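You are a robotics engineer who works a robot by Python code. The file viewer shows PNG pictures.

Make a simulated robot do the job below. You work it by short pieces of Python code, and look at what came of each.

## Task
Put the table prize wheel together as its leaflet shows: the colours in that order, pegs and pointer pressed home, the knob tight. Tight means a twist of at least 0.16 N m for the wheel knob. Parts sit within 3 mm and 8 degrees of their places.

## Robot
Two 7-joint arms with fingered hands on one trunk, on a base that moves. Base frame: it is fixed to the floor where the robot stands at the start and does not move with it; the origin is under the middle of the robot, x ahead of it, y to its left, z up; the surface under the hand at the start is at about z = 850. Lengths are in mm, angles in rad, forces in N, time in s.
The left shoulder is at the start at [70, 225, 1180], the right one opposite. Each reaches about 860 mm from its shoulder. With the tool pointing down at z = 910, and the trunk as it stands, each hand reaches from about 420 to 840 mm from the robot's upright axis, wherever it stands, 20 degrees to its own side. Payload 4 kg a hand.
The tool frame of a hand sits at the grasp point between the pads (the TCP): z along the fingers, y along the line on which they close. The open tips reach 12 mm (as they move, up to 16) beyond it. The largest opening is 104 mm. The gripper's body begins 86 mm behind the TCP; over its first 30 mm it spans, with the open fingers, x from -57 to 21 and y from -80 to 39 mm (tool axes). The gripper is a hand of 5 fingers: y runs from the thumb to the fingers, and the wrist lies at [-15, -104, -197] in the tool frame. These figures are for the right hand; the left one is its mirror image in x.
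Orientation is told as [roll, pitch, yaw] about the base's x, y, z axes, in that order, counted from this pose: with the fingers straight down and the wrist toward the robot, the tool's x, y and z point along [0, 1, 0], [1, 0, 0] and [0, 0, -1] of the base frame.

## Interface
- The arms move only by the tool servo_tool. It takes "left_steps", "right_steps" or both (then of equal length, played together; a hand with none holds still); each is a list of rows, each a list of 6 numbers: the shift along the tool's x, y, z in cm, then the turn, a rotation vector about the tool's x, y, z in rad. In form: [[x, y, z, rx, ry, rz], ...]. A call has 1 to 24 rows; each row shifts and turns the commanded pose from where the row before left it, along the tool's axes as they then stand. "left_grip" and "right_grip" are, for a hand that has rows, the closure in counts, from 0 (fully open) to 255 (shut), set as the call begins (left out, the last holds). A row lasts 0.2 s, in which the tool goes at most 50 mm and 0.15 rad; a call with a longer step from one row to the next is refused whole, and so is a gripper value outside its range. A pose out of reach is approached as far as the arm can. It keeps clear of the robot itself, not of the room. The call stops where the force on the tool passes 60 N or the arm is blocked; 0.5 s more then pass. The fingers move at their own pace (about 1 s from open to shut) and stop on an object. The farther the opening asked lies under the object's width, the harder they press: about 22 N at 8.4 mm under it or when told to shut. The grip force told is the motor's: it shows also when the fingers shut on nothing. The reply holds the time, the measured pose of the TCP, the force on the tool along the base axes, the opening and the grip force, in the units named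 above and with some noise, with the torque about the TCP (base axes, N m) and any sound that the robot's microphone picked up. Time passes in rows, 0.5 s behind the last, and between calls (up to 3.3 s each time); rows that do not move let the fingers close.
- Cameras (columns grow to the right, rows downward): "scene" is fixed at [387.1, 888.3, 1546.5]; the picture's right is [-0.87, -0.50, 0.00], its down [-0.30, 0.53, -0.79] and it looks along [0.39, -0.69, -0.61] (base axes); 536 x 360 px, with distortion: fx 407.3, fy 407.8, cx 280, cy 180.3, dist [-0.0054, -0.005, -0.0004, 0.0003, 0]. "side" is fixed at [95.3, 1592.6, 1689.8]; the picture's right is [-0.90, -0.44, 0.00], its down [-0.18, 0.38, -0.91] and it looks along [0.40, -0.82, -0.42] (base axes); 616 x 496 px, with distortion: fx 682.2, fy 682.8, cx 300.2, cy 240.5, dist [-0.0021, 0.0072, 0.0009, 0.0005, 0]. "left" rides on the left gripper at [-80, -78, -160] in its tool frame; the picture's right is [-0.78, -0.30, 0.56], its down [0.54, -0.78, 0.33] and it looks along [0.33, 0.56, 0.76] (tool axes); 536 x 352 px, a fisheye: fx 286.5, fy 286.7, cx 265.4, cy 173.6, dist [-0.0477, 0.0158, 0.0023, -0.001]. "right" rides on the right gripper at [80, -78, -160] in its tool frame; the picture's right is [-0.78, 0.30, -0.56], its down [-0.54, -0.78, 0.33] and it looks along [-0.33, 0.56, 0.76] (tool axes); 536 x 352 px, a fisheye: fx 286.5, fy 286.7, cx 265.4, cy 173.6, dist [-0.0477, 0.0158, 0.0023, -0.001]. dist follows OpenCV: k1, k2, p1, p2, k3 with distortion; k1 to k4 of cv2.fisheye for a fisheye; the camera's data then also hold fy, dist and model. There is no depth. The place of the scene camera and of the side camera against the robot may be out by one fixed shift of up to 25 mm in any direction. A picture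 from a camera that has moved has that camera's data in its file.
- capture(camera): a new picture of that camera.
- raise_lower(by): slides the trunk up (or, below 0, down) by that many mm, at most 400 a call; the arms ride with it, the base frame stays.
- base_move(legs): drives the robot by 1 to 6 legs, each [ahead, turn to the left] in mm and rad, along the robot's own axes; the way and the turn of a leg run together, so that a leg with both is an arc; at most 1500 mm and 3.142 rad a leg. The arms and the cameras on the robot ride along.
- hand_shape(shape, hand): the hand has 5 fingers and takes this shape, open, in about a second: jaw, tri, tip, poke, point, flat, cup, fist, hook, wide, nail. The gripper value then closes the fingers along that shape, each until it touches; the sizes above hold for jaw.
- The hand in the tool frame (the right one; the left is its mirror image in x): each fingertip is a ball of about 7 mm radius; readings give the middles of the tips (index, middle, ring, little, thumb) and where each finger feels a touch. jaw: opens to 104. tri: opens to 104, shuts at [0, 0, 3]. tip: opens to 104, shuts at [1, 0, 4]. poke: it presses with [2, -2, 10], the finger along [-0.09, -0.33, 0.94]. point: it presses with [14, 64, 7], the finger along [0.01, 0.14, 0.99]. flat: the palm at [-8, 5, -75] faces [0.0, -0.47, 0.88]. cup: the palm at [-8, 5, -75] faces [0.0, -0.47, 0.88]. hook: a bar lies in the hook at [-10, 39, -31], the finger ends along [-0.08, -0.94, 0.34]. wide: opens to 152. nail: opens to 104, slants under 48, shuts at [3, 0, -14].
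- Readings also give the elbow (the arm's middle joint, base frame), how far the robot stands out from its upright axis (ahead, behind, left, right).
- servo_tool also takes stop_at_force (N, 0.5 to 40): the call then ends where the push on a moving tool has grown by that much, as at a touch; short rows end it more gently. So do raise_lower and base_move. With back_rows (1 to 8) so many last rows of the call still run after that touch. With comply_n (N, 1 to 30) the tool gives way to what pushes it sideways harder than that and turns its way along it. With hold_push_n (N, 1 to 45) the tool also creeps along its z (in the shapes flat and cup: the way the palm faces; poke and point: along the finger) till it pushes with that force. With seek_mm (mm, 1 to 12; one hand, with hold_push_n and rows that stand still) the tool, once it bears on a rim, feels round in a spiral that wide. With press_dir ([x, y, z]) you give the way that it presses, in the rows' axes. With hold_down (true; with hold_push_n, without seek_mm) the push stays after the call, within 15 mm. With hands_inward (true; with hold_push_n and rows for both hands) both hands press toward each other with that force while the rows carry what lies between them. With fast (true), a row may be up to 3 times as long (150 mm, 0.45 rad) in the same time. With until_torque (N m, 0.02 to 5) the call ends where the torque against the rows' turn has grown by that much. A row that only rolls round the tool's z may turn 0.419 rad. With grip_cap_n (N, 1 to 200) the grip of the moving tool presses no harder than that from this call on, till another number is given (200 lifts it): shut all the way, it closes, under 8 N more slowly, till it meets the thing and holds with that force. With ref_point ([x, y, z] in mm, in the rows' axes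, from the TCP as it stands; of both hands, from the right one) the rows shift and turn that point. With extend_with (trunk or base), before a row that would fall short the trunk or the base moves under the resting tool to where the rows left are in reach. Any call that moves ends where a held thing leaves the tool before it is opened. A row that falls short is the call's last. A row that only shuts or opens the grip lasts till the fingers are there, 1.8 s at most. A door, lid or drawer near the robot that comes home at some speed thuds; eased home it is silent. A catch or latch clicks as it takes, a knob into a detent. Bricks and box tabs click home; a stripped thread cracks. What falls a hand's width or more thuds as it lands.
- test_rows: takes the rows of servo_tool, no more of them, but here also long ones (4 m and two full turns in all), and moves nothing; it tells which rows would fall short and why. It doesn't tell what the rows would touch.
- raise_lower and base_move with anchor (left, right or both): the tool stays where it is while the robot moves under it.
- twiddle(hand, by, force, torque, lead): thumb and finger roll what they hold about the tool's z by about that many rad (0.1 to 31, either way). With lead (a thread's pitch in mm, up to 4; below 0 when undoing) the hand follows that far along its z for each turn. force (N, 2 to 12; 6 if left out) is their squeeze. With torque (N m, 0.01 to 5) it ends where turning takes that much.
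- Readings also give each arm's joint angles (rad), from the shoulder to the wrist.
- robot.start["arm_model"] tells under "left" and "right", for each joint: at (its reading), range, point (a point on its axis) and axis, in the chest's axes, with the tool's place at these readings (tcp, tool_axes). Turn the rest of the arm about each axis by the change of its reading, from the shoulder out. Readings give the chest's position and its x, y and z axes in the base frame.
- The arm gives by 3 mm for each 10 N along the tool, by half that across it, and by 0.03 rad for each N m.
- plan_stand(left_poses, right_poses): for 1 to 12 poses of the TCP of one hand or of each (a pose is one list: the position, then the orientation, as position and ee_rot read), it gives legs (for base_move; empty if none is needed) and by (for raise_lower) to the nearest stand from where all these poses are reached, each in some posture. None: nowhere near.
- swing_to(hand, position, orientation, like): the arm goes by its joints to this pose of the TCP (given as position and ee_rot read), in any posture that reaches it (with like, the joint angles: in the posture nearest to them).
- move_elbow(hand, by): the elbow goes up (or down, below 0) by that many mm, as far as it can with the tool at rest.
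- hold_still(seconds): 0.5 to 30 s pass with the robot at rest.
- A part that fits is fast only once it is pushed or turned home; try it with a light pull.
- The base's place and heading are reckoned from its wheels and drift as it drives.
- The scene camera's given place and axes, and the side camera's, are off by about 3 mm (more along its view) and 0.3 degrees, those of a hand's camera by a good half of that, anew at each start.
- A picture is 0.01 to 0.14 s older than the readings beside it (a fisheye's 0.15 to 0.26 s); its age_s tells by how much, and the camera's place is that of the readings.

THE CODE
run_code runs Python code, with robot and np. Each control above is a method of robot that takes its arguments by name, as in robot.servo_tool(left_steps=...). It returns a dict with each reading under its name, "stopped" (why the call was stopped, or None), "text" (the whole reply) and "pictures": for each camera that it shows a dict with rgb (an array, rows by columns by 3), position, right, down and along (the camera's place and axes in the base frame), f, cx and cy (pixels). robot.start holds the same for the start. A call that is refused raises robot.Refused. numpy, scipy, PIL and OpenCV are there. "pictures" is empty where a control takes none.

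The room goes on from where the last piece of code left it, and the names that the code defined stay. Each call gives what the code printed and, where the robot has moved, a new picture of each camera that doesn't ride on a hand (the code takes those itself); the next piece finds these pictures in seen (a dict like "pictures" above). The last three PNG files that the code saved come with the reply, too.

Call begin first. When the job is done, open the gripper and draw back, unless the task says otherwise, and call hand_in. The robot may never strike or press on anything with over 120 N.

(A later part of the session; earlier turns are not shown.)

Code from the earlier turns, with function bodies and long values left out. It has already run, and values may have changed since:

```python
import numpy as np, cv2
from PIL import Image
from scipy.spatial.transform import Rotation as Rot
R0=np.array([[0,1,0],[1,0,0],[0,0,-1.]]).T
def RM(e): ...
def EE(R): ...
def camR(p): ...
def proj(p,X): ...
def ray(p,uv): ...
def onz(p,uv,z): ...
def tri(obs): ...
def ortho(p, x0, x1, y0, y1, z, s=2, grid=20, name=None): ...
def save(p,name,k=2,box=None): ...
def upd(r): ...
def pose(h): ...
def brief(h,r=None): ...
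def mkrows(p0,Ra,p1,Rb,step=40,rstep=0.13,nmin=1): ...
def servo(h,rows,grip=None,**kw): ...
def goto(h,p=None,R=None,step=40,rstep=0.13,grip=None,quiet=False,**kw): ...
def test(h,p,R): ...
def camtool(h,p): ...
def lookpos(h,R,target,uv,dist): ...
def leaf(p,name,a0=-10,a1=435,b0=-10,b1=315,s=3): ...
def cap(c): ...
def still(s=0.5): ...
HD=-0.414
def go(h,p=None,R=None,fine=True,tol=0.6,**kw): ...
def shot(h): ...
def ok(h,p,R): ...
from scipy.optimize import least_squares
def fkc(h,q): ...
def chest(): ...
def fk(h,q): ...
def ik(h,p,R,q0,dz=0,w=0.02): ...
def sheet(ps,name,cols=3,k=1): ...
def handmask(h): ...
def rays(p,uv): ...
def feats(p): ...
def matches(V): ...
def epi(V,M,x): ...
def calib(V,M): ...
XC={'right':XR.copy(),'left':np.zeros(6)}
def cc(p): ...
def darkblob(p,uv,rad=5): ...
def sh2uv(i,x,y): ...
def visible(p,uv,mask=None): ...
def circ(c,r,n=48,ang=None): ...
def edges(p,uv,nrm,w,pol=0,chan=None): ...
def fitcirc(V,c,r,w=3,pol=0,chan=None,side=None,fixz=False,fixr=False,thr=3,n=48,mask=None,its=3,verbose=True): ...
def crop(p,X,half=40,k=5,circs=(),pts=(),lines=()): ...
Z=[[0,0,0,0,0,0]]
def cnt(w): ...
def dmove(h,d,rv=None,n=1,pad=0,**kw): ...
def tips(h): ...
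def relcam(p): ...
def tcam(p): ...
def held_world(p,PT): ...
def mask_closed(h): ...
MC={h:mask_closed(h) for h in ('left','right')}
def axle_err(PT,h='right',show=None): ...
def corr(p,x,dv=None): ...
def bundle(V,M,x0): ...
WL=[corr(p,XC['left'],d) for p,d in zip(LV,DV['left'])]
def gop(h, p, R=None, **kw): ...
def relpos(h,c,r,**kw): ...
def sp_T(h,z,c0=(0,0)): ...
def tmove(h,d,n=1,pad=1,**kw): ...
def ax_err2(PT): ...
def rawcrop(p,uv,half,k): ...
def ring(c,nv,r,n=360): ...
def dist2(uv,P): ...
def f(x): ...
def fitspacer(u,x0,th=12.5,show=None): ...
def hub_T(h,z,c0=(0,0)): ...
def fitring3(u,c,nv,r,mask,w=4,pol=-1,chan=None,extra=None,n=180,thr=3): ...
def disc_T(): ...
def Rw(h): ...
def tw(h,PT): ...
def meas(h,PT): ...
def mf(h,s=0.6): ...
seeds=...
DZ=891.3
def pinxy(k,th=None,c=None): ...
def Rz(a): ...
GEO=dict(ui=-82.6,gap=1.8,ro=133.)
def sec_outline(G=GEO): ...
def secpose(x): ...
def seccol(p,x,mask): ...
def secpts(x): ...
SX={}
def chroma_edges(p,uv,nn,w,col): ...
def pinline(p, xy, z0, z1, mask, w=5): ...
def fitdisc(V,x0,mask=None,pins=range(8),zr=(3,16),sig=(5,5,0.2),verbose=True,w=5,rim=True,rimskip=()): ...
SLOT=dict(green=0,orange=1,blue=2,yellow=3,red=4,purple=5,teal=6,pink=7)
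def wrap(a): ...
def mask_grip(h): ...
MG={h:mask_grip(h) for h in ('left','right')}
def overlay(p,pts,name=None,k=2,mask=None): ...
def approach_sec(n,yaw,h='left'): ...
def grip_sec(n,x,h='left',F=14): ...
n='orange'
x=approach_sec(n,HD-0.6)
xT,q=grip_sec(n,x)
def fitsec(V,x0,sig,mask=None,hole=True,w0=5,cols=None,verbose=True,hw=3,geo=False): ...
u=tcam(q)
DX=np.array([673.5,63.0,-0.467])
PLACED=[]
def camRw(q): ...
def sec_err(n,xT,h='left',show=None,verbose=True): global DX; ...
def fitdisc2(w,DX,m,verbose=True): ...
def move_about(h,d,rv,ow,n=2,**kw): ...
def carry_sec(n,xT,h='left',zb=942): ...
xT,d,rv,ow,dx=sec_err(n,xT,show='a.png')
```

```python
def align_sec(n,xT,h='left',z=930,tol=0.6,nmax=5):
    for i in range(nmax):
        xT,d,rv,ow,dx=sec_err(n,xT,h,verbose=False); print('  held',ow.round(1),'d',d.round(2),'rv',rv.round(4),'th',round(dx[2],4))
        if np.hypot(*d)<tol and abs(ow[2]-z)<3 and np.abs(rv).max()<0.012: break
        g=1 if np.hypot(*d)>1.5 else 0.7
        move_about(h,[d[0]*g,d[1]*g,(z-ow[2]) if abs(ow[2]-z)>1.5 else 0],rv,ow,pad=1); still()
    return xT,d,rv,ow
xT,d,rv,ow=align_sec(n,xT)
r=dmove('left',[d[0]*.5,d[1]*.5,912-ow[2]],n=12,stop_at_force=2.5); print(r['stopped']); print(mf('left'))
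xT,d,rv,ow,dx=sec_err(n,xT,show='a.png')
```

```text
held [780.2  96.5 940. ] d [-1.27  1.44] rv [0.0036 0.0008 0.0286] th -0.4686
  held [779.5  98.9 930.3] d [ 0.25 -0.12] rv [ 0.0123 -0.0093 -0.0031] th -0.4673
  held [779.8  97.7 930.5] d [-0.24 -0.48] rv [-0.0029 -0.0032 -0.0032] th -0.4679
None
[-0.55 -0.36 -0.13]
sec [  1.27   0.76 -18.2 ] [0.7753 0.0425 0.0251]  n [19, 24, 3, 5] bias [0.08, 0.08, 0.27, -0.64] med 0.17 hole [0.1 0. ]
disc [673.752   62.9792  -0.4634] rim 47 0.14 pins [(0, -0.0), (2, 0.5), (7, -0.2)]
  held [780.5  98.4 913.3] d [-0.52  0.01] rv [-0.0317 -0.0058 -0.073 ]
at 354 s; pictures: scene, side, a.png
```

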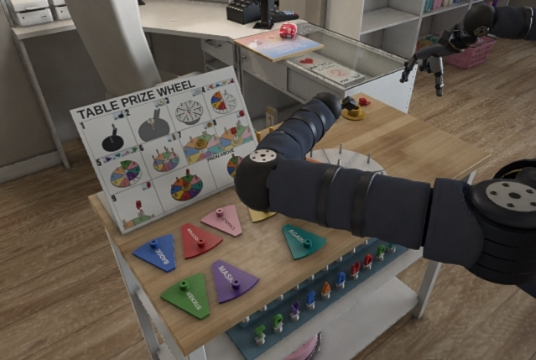

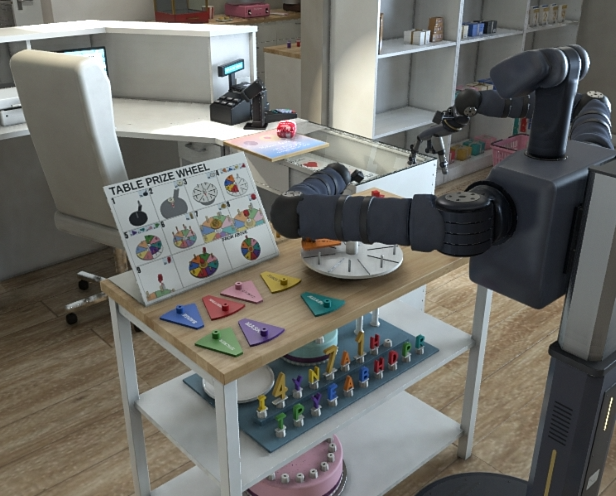

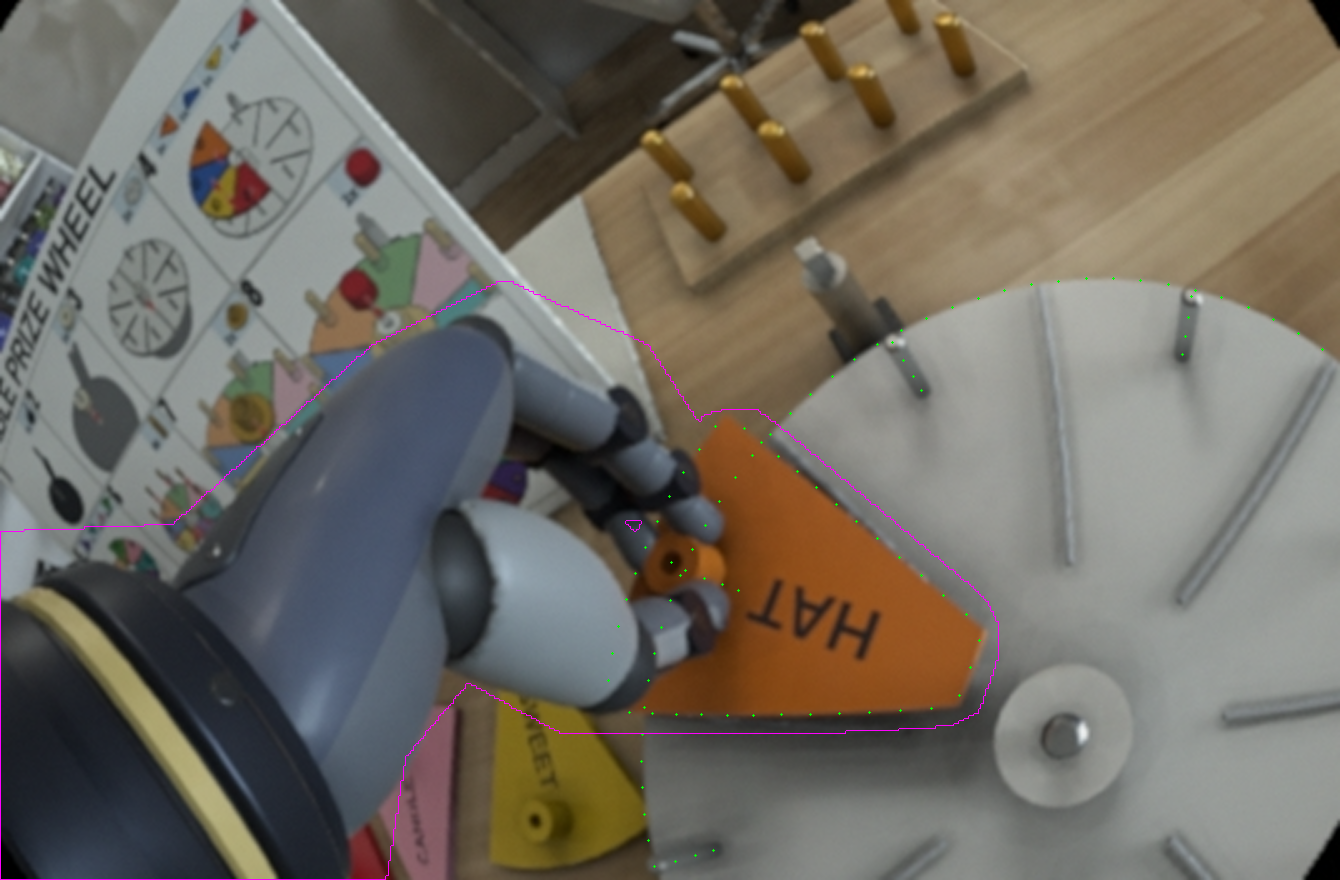

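```python
def sec_err(n,xT,h='left',show=None,verbose=True,hole='force'):
    global DX
    k=SLOT[n]; q=shot(h); u=tcam(q); w=cc(q)
    xT=fitsec([u],xT,[2,2,.7,.08,.03,.03] if hole else [1,1,.5,.08,.015,.015],MG[h],hole=hole,verbose=verbose,w0=7)
    m=MG[h].copy(); o,R=secpose(xT); P2,_,_=sec_outline(); hull=cv2.convexHull(np.round(proj(u,np.c_[P2,np.zeros(len(P2))]@R.T+o)).astype(np.int32))
    mm=np.zeros_like(m); cv2.fillConvexPoly(mm,hull,255); m[cv2.dilate(mm,np.ones((13,13),np.uint8))>0]=0
    dx=fitdisc2(w,DX,m,verbose=verbose)
    Rs=camRw(q)@R; ow=held_world(q,o); tgt=pinxy(k,dx[2],dx[:2])
    rv=Rot.from_matrix(Rz(dx[2]+k*np.pi/4)@Rs.T).as_rotvec(); d=tgt-ow[:2]
    if verbose: print('  held',ow.round(1),'d',d.round(2),'rv',rv.round(4))
    if show:
        pts=[held_world(q,a) for a in secpts(xT)]+list(circ([*dx[:2],DZ],135.1,90)[0])+[[*pinxy(j,dx[2],dx[:2]),DZ+z] for j in range(8) for z in (0,11,22,33)]
        overlay(w,pts,show,2.5)
    DX[2]=dx[2]
    return xT,d,rv,ow,dx
move_about('left',[d[0]*.5,d[1]*.5,-5],rv*[.5,.5,1],ow,n=5,stop_at_force=4); print(mf('left'))
xT,d,rv,ow,dx=sec_err(n,xT,hole=False)
r=move_about('left',[0,0,899-ow[2]],rv*[.5,.5,1],ow,n=6,stop_at_force=4); print(r['stopped'],mf('left'))
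xT,d,rv,ow,dx=sec_err(n,xT,show='a.png',hole=False)
```

```text
[-0.44 -0.2  -0.08]
sec [  1.01   0.71 -19.62] [ 0.711  -0.0314  0.0305]  n [18, 24, 4, 5] bias [0.01, 0.06, 0.15, 0.06] med 0.11 hole []
disc [673.7098  62.823   -0.4549] rim 48 0.13 pins [(0, -0.4), (2, 0.0), (7, 0.2)]
  held [779.2  99.5 907.9] d [ 0.4  -0.32] rv [ 0.0444 -0.0322  0.0723]
None [-0.01 -0.21 -0.51]
sec [  0.88   0.34 -19.67] [ 0.7076 -0.047   0.028 ]  n [18, 24, 3, 5] bias [-0.03, 0.03, -0.01, 0.08] med 0.11 hole []
disc [673.1957  63.5031  -0.4552] rim 45 0.38 pins [(0, 0.5), (7, -0.6)]
  held [780.2  98.7 895.7] d [-1.04  1.17] rv [ 0.0434 -0.0226  0.0095]
at 358 s; pictures: scene, side, a.png
```

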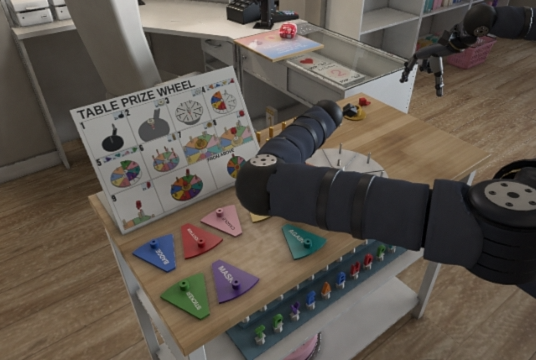

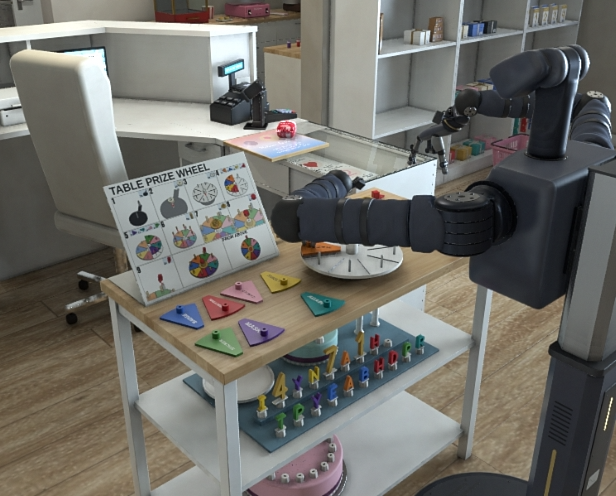

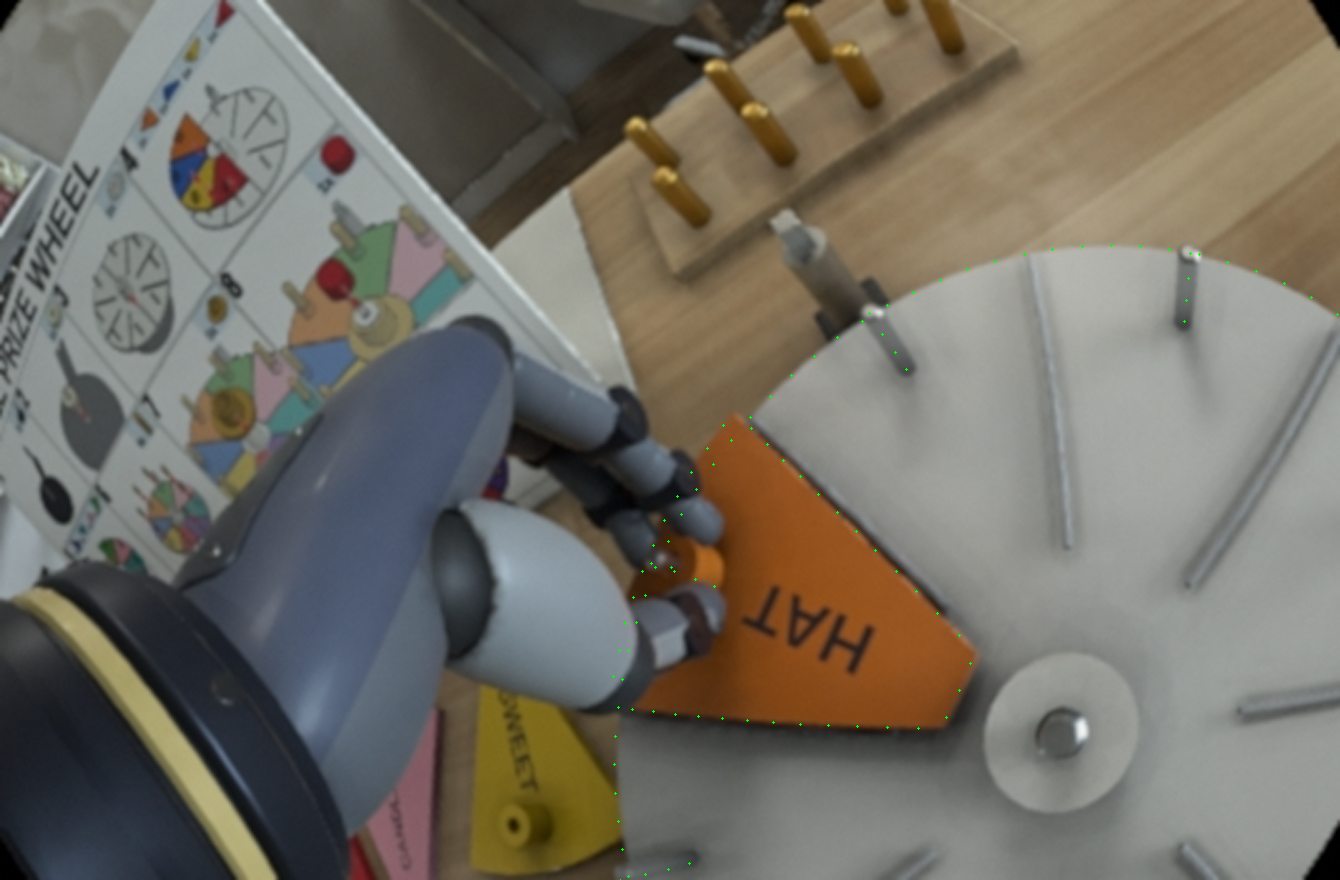

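```python
def sec_onpin(n,z,h='left',show=None,q=None):
    # planar fit, boss on its pin
    global DX
    k=SLOT[n]; q=q or shot(h); w=cc(q)
    x0=[*pinxy(k,DX[2],DX[:2]),z,DX[2]+k*np.pi/4,0,0]
    m=MG[h].copy(); o,R=secpose(x0); P2,_,_=sec_outline(); hull=cv2.convexHull(np.round(proj(w,np.c_[P2,np.zeros(len(P2))]@R.T+o)).astype(np.int32))
    mm=np.zeros_like(m); cv2.fillConvexPoly(mm,hull,255); m[cv2.dilate(mm,np.ones((15,15),np.uint8))>0]=0
    dx=fitdisc2(w,DX,m,verbose=False); DX[2]=dx[2]
    x0=[*pinxy(k,dx[2],dx[:2]),z,dx[2]+k*np.pi/4,0,0]
    x=fitsec([w],x0,[.7,.7,2,.1,.004,.004],MG[h],hole=False,w0=8,verbose=False)
    er=wrap(x0[3]-x[3]); print('  onpin z',x[2].round(1),'off',(x[:2]-x0[:2]).round(1),'yaw err',round(er,4),'th',dx[2].round(4),'tcp z',held_world(q,[0,0,0])[2].round(1))
    if show: overlay(w,secpts(x0)+list(circ([*dx[:2],DZ],135.1,90)[0]),show,2.5)
    return x,er
x,er=sec_onpin(n,897.5)
r=dmove('left',[0,0,-10],rv=[0,0,0],n=8,stop_at_force=3); print(r['stopped'],mf('left')); brief('left'); tips('left')
x,er=sec_onpin(n,892,show='a.png')
```

```text
onpin z 896.7 off [ 1.2 -1.1] yaw err 0.0112 th -0.4557 tcp z 915.3
stopped in row 8 (left hand): the force on the tool changed by as much as was asked; the commanded pose now lies on the row's line, as far along as the tool got [-0.66 -0.14  1.01]
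left t 361.1 p [777.5, 99.1, 910.9] e [-0.001, -0.024, -0.388] F [-1.4, -1.1, 0.3] T [-0.02, -0.01, -0.03] w 11.0 g 10.2 stop None
tips [[-9.1, 10.7, 3.7], [7.7, 11.7, 3.3]] [-0.7, -11.9, 1.7] touch [[-5.7, 8.5, 4.2], [5.0, 9.2, 3.8], None, None, [-0.9, -7.7, 3.2]]
  onpin z 893.4 off [ 2.5 -1.7] yaw err -0.0159 th -0.4543 tcp z 910.9
at 361 s; pictures: scene, side, a.png
```

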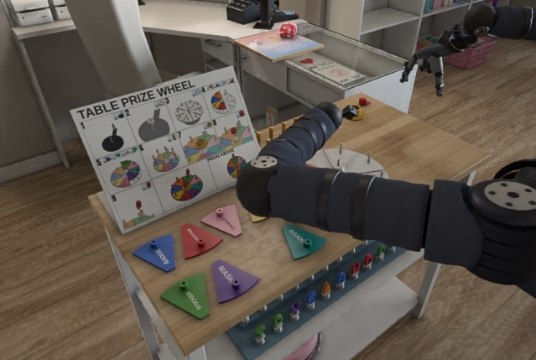

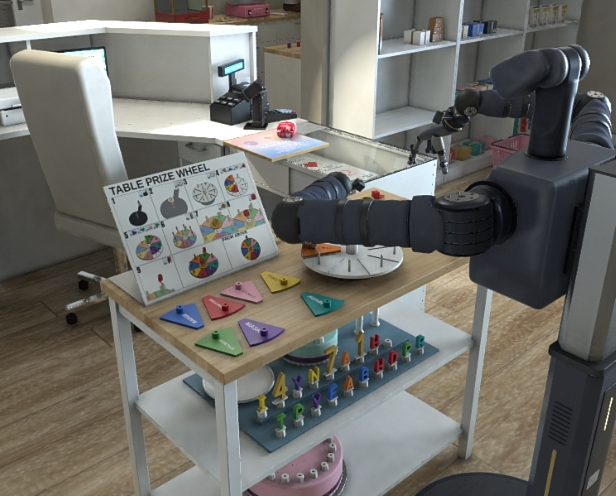

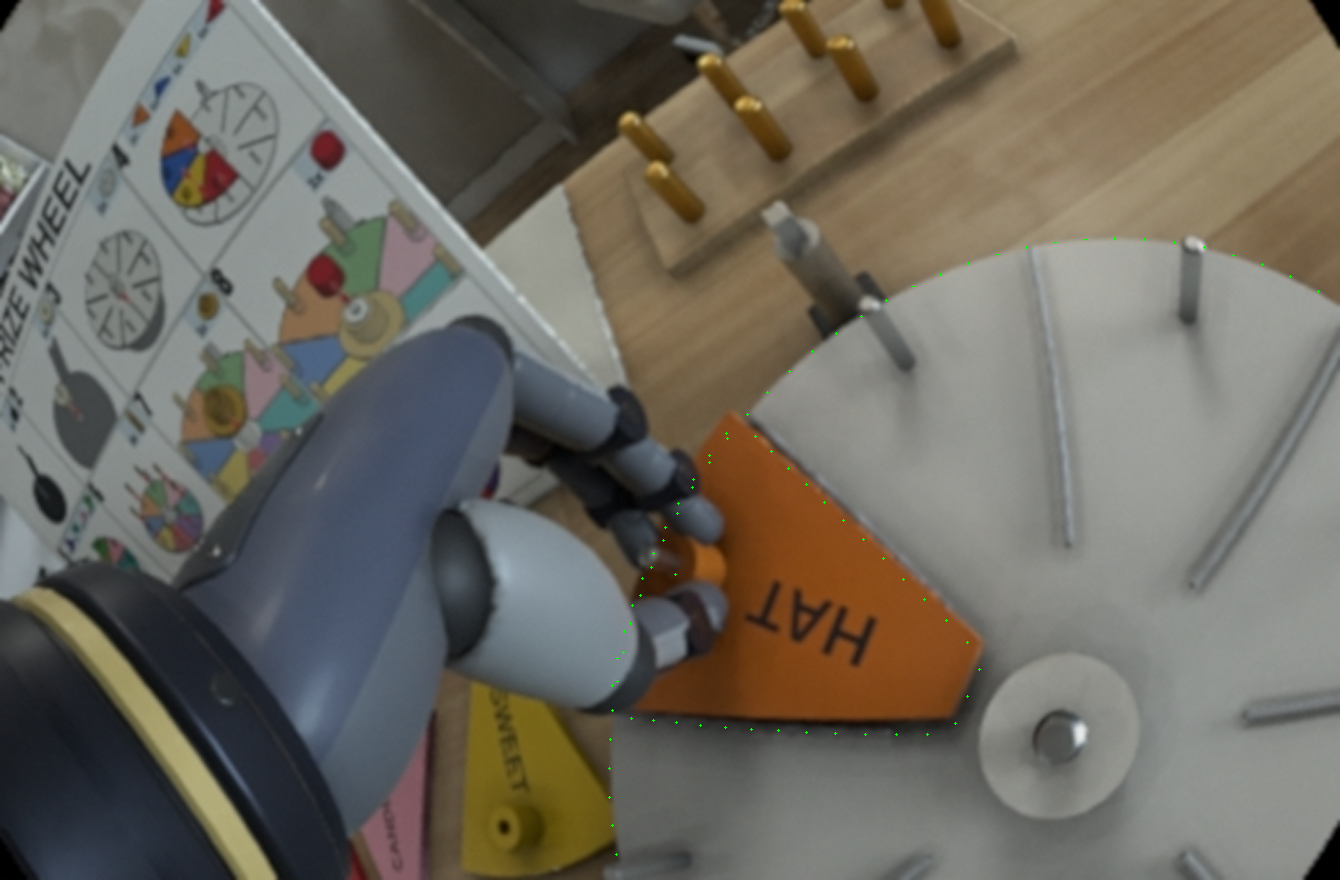

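```python
servo('left',Z*3,cnt(32),grip_cap_n=6); dmove('left',[0,0,60],n=4,pad=1); still()
PLACED.append(1)
Va=[shot('left')]
gop('left',[740,150,985],[0,0,HD+0.6]); Va.append(shot('left'))
gop('left',[745,130,985],[0,0,HD-0.9]); Va.append(shot('left'))
Wa=[cc(p) for p in Va]
for w in Wa:
    dx=fitdisc2(w,DX,MG['left']); x=fitsec([w],[*pinxy(1,dx[2],dx[:2]),891.3,dx[2]+np.pi/4,0,0],[2,2,.01,.1,.001,.001],MG['left'],hole=False,w0=6); print(x[:2]-pinxy(1,dx[2],dx[:2]),x[3]-dx[2]-np.pi/4)
sheet([ortho(w,660,830,10,180,895,3.4,0) for w in Wa],'a.png',3)
```

```text
disc [672.9868  62.7159  -0.4751] rim 55 0.21 pins [(0, -0.0), (2, 1.0), (7, -0.4)]
sec [780.51  96.21 891.3 ] [ 0.3378 -0.0003 -0.0003]  n [24, 24, 11, 5] bias [-0.2, -0.19, -1.52, 0.06] med 0.25 hole []
[ 0.8728221  -0.69850698] 0.027516749003787977
disc [671.986   62.5953  -0.4714] rim 49 0.24 pins [(0, -0.1), (2, 1.0), (7, -0.1)]
sec [779.9   96.71 891.3 ] [ 0.3378 -0.0001 -0.0004]  n [24, 24, 21, 5] bias [-0.25, -0.24, -0.7, -0.14] med 0.26 hole []
[ 1.38684116 -0.48691985] 0.023729141636213313
disc [673.4857  61.5901  -0.4745] rim 130 0.09 pins [(0, 0.1), (2, -0.1), (4, 0.1), (5, 0.0), (6, -0.1), (7, -0.0)]
sec [781.03  93.57 891.3 ] [ 0.346 -0.    -0.   ]  n [23, 16, 3, 5] bias [-0.0, -0.01, -1.13, -0.09] med 0.1 hole []
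[ 0.9101196  -2.28362059] 0.03509193922543219
at 370 s; pictures: scene, side, a.png
```

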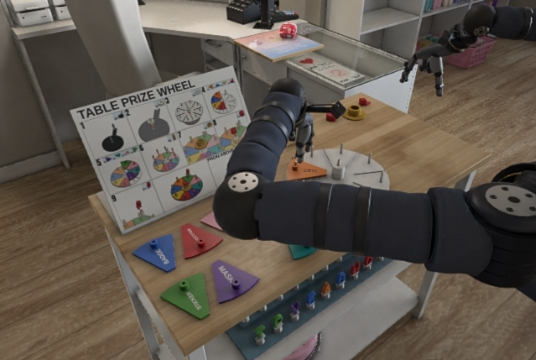

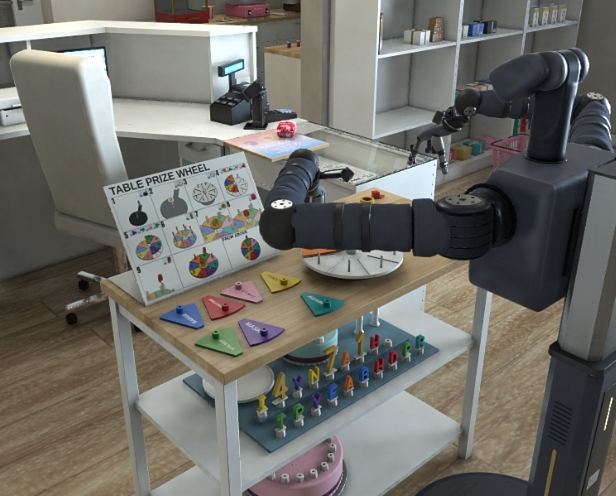

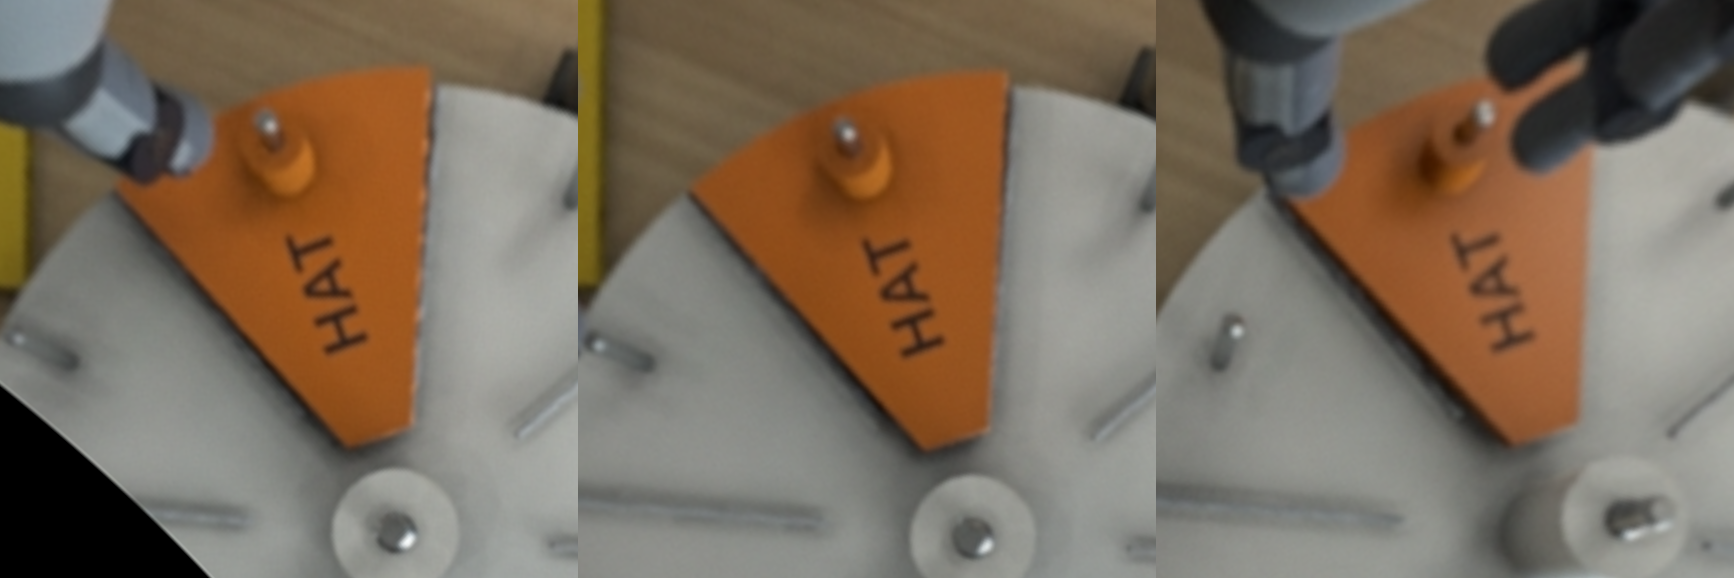

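```python
def refine_views(Vs,h='left'):
    M=matches(Vs); e0=epi(Vs,M,XC[h]); M=[m for m,e in zip(M,e0) if abs(e)<3]
    if len(M)<30: return [cc(p) for p in Vs]
    I=np.array([m[0] for m in M]); J=np.array([m[1] for m in M]); A=np.array([m[2] for m in M]); B=np.array([m[3] for m in M])
    base=[cc(p) for p in Vs]; O0=np.array([p['position'] for p in base]); C0=np.array([camR(p) for p in base]); n=len(Vs); sg=np.array(([.5]*3+[.001]*3)*n)
    def f(z):
        dv=z.reshape(n,6); O=O0+dv[:,:3]; C=Rot.from_rotvec(dv[:,3:]).as_matrix()@C0
        a=np.einsum('nij,nj->ni',C[I],A); b=np.einsum('nij,nj->ni',C[J],B); t=O[J]-O[I]; t/=np.linalg.norm(t,axis=1)[:,None]
        na=np.cross(t,a); nb=np.cross(t,b); e=286*np.einsum('ni,ni->n',na,b)/np.sqrt((na**2).sum(1)+(nb**2).sum(1))/0.4
        return np.r_[np.sign(e)*np.sqrt(2*np.log1p(e*e/2))*0.7,z/sg]
    dv=least_squares(f,np.zeros(6*n),x_scale=sg).x.reshape(n,6)
    return [corr(p,XC[h],d) for p,d in zip(Vs,dv)]
Wa=refine_views(Va)
dx=fitdisc(Wa,DX,MG['left'],pins=[0,2,3,4,5,6,7],rimskip=[1])
x=fitsec(Wa,[*pinxy(1,dx[2],dx[:2]),893,dx[2]+np.pi/4,0,0],[2,2,5,.1,.05,.05],MG['left'],hole=False,w0=6); print(x[:2]-pinxy(1,dx[2],dx[:2]),x[3]-dx[2]-np.pi/4)
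o,R=secpose(x); print([round((o+R@np.array(a))[2],1) for a in [(0,0,0),(-83,10,0),(-83,-10,0),(11,49,0),(11,-49,0)]])
save(Va[2],'a.png',5,(250,130,450,290))
```

```text
disc [672.9895  62.0357  -0.473 ] rim 230 0.38 pins [(0, -0.5), (2, 0.5), (7, -0.1), (0, -0.3), (2, 0.1), (7, 0.1), (0, 0.3), (2, 0.3), (4, -0.3), (5, -0.2), (6, -0.1), (7, 0.1)]
sec [779.63  96.06 895.24] [ 0.3366 -0.0163  0.0266]  n [70, 63, 36, 15] bias [0.03, 0.11, 0.05, -0.12] med 0.13 hole []
[ 0.05792207 -0.40574199] 0.02421199188083789
[np.float64(895.2), np.float64(897.7), np.float64(897.8), np.float64(894.6), np.float64(895.2)]
at 370 s; pictures: a.png
```

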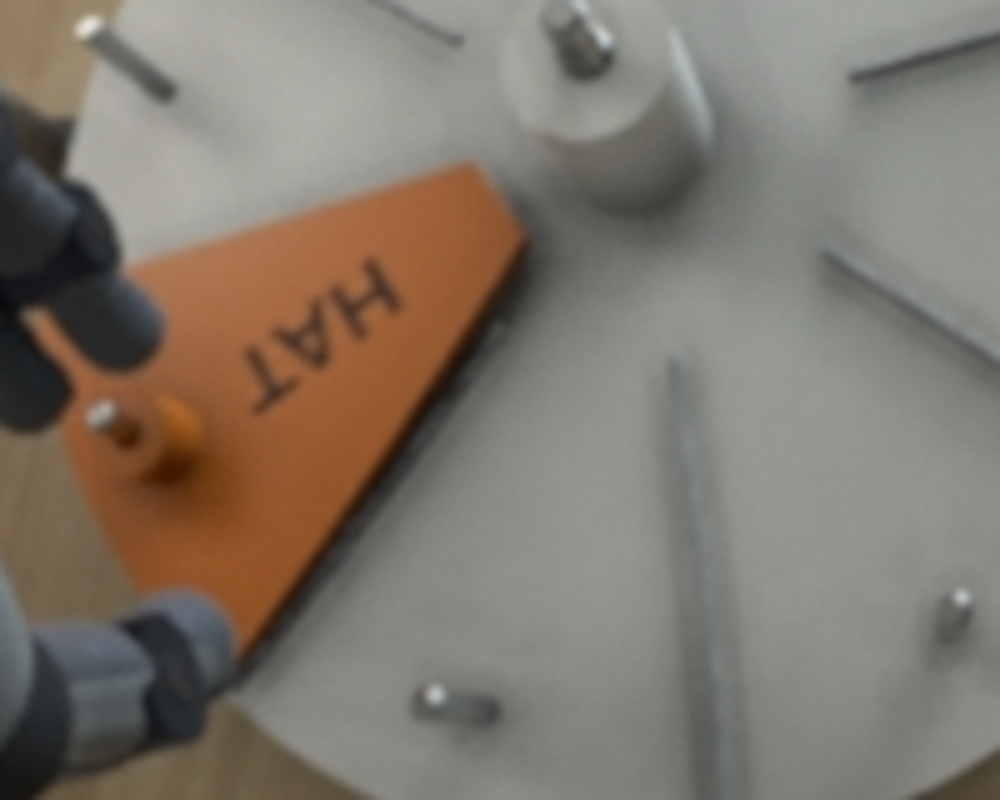

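```python
DX=dx.copy(); h='left'
yaw=HD+0.1; e=[0,0,yaw]; pb=np.r_[x[:2],0]-Rz(yaw)@[1.2,0,0]
gop(h,pb+[0,0,975],e); gop(h,pb+[0,0,940],e,step=15)
def over_pin(k,z,h='left',off=(1.2,0,0)):
    q=shot(h); w=cc(q); dx=fitdisc([w],DX,MG[h],pins=[j for j in range(8) if j not in PLACED],sig=(2,2,0.1),rimskip=PLACED,verbose=False)
    t=held_world(q,off); d=pinxy(k,dx[2],dx[:2])-t[:2]; print('  over',d.round(1),t.round(1),dx.round(4)); DX[2]=dx[2]; return np.r_[d,z-t[2]]
dmove(h,over_pin(1,925),n=3,pad=1); still()
dmove(h,over_pin(1,914)*[.8,.8,1],n=6,stop_at_force=3); still(); brief(h)
servo(h,Z*3,cnt(8),grip_cap_n=6); servo(h,Z*2,255,grip_cap_n=16); print(mf(h)); brief(h); tips(h)
x,er=sec_onpin('orange',895,show='a.png')
```

```text
over [-0.1  0.4] [780.4  95.9 941.1] [673.5817  62.2262  -0.4763]
  over [-1.2  1.6] [781.   96.2 923.9] [673.2254  63.3869  -0.4731]
left t 378.0 p [778.8, 97.3, 915.8] e [0.006, 0.005, -0.315] F [0.3, 0.6, 0.5] T [0.01, -0.01, 0.0] w 31.6 g 0.1 stop None
[-0.58 -0.12 -0.13]
left t 381.1 p [778.6, 97.3, 915.7] e [0.005, 0.005, -0.317] F [-0.2, -0.8, -1.0] T [0.0, -0.03, -0.06] w 12.2 g 16.0 stop None
tips [[-8.1, 11.7, 3.3], [10.6, 12.1, 2.2]] [0.4, -12.2, 2.0] touch [[-4.8, 9.5, 3.4], [7.1, 7.8, 2.4], None, None, [-0.5, -7.3, 1.4]]
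  onpin z 895.3 off [ 0.2 -1. ] yaw err -0.0537 th -0.4669 tcp z 915.1
at 381 s; pictures: scene, side, a.png
```

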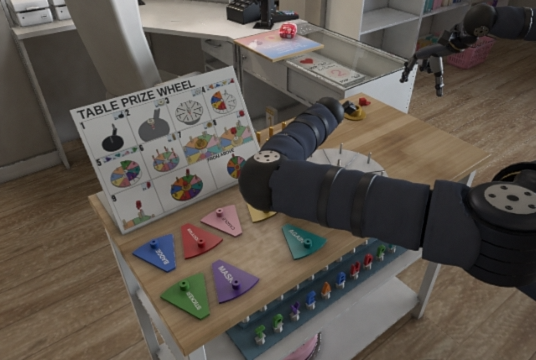

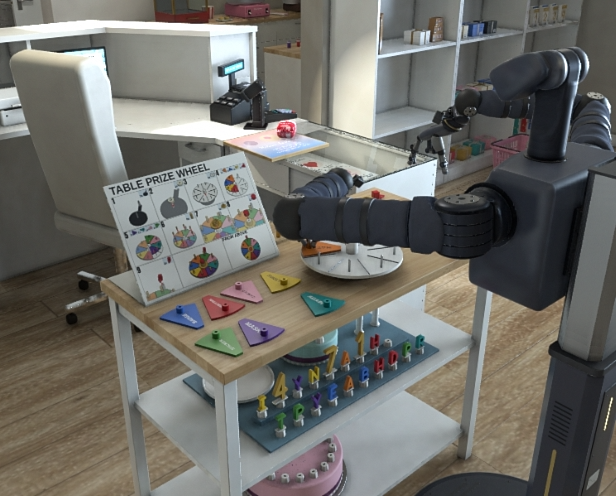

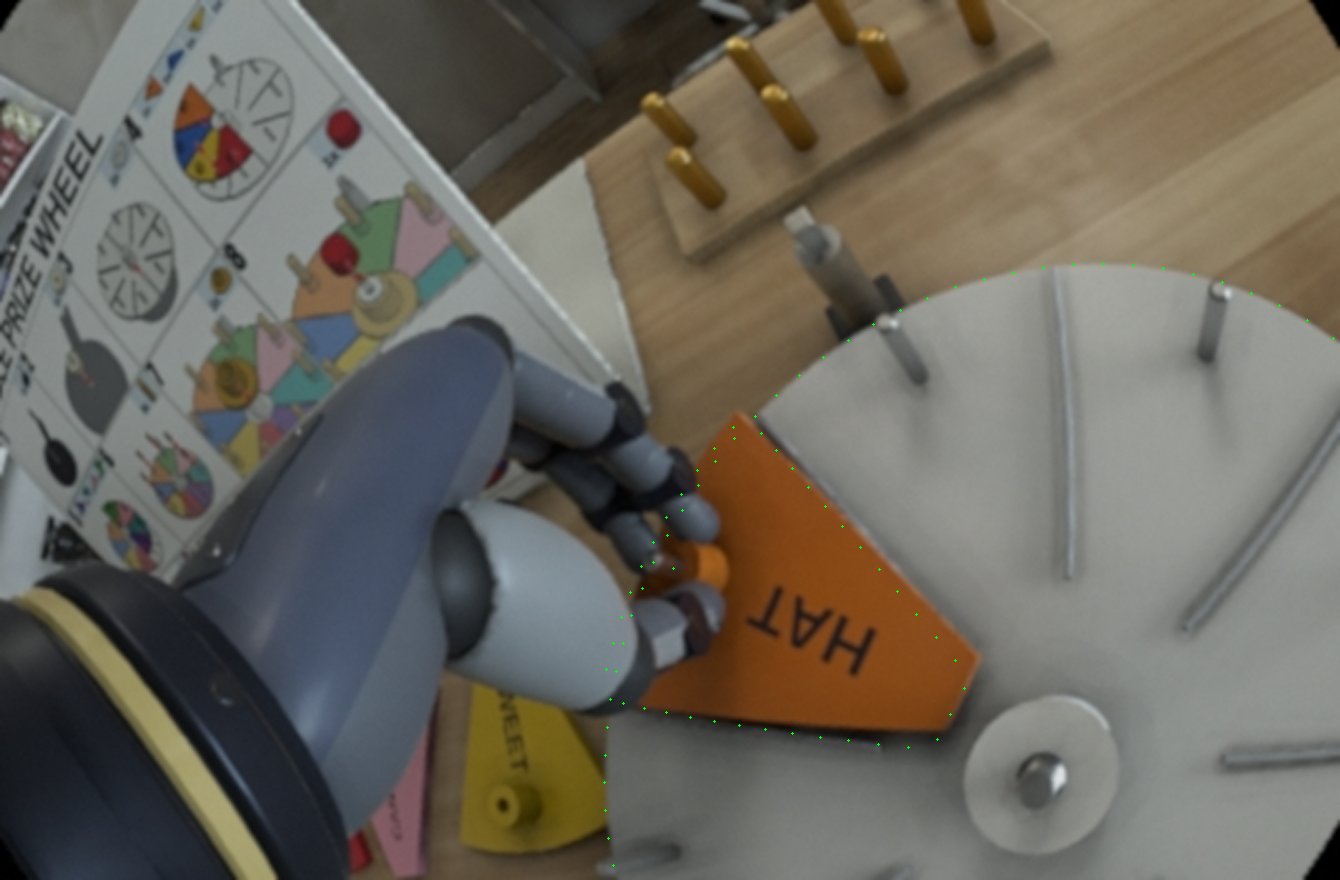

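```python
for i in range(5):
    r=servo(h,[[0,0,0,0,0,0.004]]*5+Z*2,hold_push_n=2.5); brief(h)
    if i==0: print(r['text'][-400:])
    x,er=sec_onpin('orange',893,show='a.png')
    if r[h+'_position'][2]<911.8 or er>0.02: break
```

```text
left t 382.7 p [778.5, 97.0, 913.6] e [0.003, 0.003, -0.338] F [-0.5, 1.1, 2.9] T [-0.02, 0.02, -0.03] w 12.5 g 16.2 stop None
1.114, -1.854, 1.939, 1.295, -1.168, 0.901]
right_elbow: [162.0, -300.8, 1242.2]
left joints allow a turn about the tool's z of: [2.269, -1.92]
trunk travel left (down, up): [-674.0, 266.0]
robot x, y, heading: [169.4, 254.9, -0.414]
stands out: [675.0, 270.0, 438.0, 586.0]
chest position: [168.8, 257.2, 1178.1]
chest axes: [[0.9155, -0.4023, 0.0002], [0.4023, 0.9155, 0.0001], [-0.0003, 0.0, 1.0]]
  onpin z 893.4 off [ 2.3 -1.8] yaw err -0.0367 th -0.4637 tcp z 912.7
left t 384.4 p [778.3, 97.1, 913.4] e [0.004, 0.001, -0.354] F [-0.2, -0.3, 2.0] T [0.01, 0.02, 0.0] w 12.5 g 15.8 stop None
  onpin z 894.0 off [ 1.5 -1.3] yaw err -0.0392 th -0.4663 tcp z 913.4
left t 386.0 p [778.2, 96.5, 912.9] e [0.002, 0.0, -0.375] F [-1.9, -0.3, 2.6] T [-0.01, -0.03, 0.01] w 12.8 g 15.7 stop None
  onpin z 893.1 off [ 2.4 -1.8] yaw err -0.0263 th -0.4645 tcp z 912.2
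left t 387.6 p [778.2, 96.5, 912.8] e [0.003, -0.001, -0.399] F [-2.1, -0.8, 2.3] T [-0.04, 0.02, 0.0] w 12.9 g 15.9 stop None
  onpin z 893.1 off [ 2.4 -1.8] yaw err -0.0198 th -0.4656 tcp z 912.0
left t 389.2 p [778.3, 96.1, 910.6] e [0.004, -0.002, -0.415] F [-0.7, -0.4, 1.9] T [-0.01, -0.03, 0.01] w 12.1 g 16.5 stop None
  onpin z 891.0 off [ 2.6 -1.2] yaw err 0.0331 th -0.4677 tcp z 911.0
at 389 s; pictures: scene, side, a.png
```

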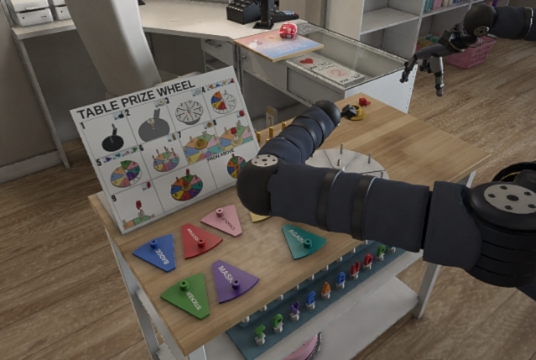

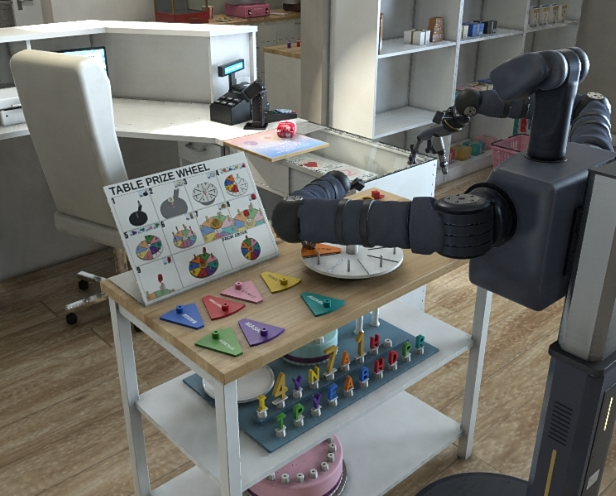

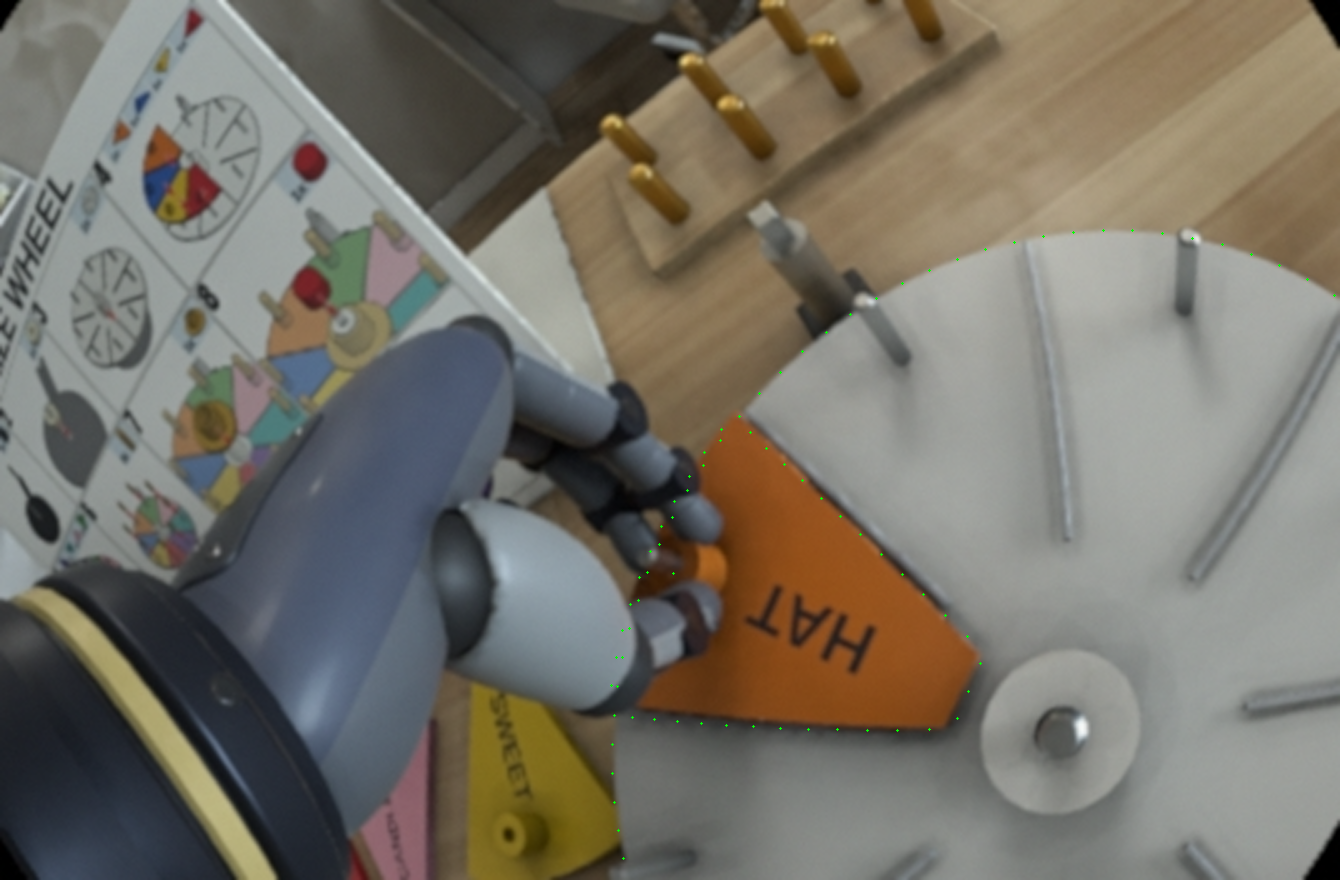

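```python
r=servo(h,[[0,0,0,0,0,-0.004]]*4+Z*5,hold_push_n=2.5); brief(h)
servo('left',Z*3,cnt(32),grip_cap_n=6); dmove('left',[0,0,65],n=4,pad=1); still()
def inspect(n,views,h='left'):
    global DX
    k=SLOT[n]; Va=[shot(h)]
    for p,yaw in views:
        gop(h,p,[0,0,yaw]); Va.append(shot(h))
    Wa=refine_views(Va,h)
    dx=fitdisc(Wa,DX,MG[h],pins=[j for j in range(8) if j not in PLACED],rimskip=PLACED)
    x=fitsec(Wa,[*pinxy(k,dx[2],dx[:2]),892,dx[2]+k*np.pi/4,0,0],[2,2,5,.1,.05,.05],MG[h],hole=False,w0=6)
    o,R=secpose(x); print(n,'off',(x[:2]-pinxy(k,dx[2],dx[:2])).round(1),'yaw',round(wrap(x[3]-dx[2]-k*np.pi/4),4),'z',np.round([(o+R@np.array(a))[2] for a in [(0,0,0),(-83,10,0),(-83,-10,0),(11,49,0),(11,-49,0)]],1))
    DX=dx.copy(); c=pinxy(k,dx[2],dx[:2])*.7+.3*dx[:2]
    sheet([ortho(w,c[0]-85,c[0]+85,c[1]-85,c[1]+85,895,3.4,0) for w in Wa],'a.png',3)
    return Wa,x
Wa,x=inspect('orange',[([740,150,985],HD+0.6),([745,130,985],HD-0.9)])
```

```text
left t 391.2 p [778.1, 96.0, 910.5] e [0.003, -0.002, -0.403] F [0.8, 0.5, 2.3] T [0.01, -0.01, 0.0] w 11.9 g 16.1 stop None
disc [673.2471  63.1264  -0.4797] rim 232 0.22 pins [(0, 0.0), (2, 0.6), (7, -0.1), (0, 0.1), (2, 0.1), (7, 0.1), (0, -0.1), (2, -0.2), (4, -0.0), (5, -0.1), (6, -0.2), (7, -0.2)]
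sec [780.41  96.5  892.81] [ 0.2889  0.02   -0.0047]  n [69, 65, 37, 15] bias [-0.03, 0.05, 0.01, 0.07] med 0.13 hole []
orange off [ 0.4 -0.3] yaw -0.0168 z [892.8 892.1 891.8 893.8 892.1]
at 400 s; pictures: scene, side, a.png
```

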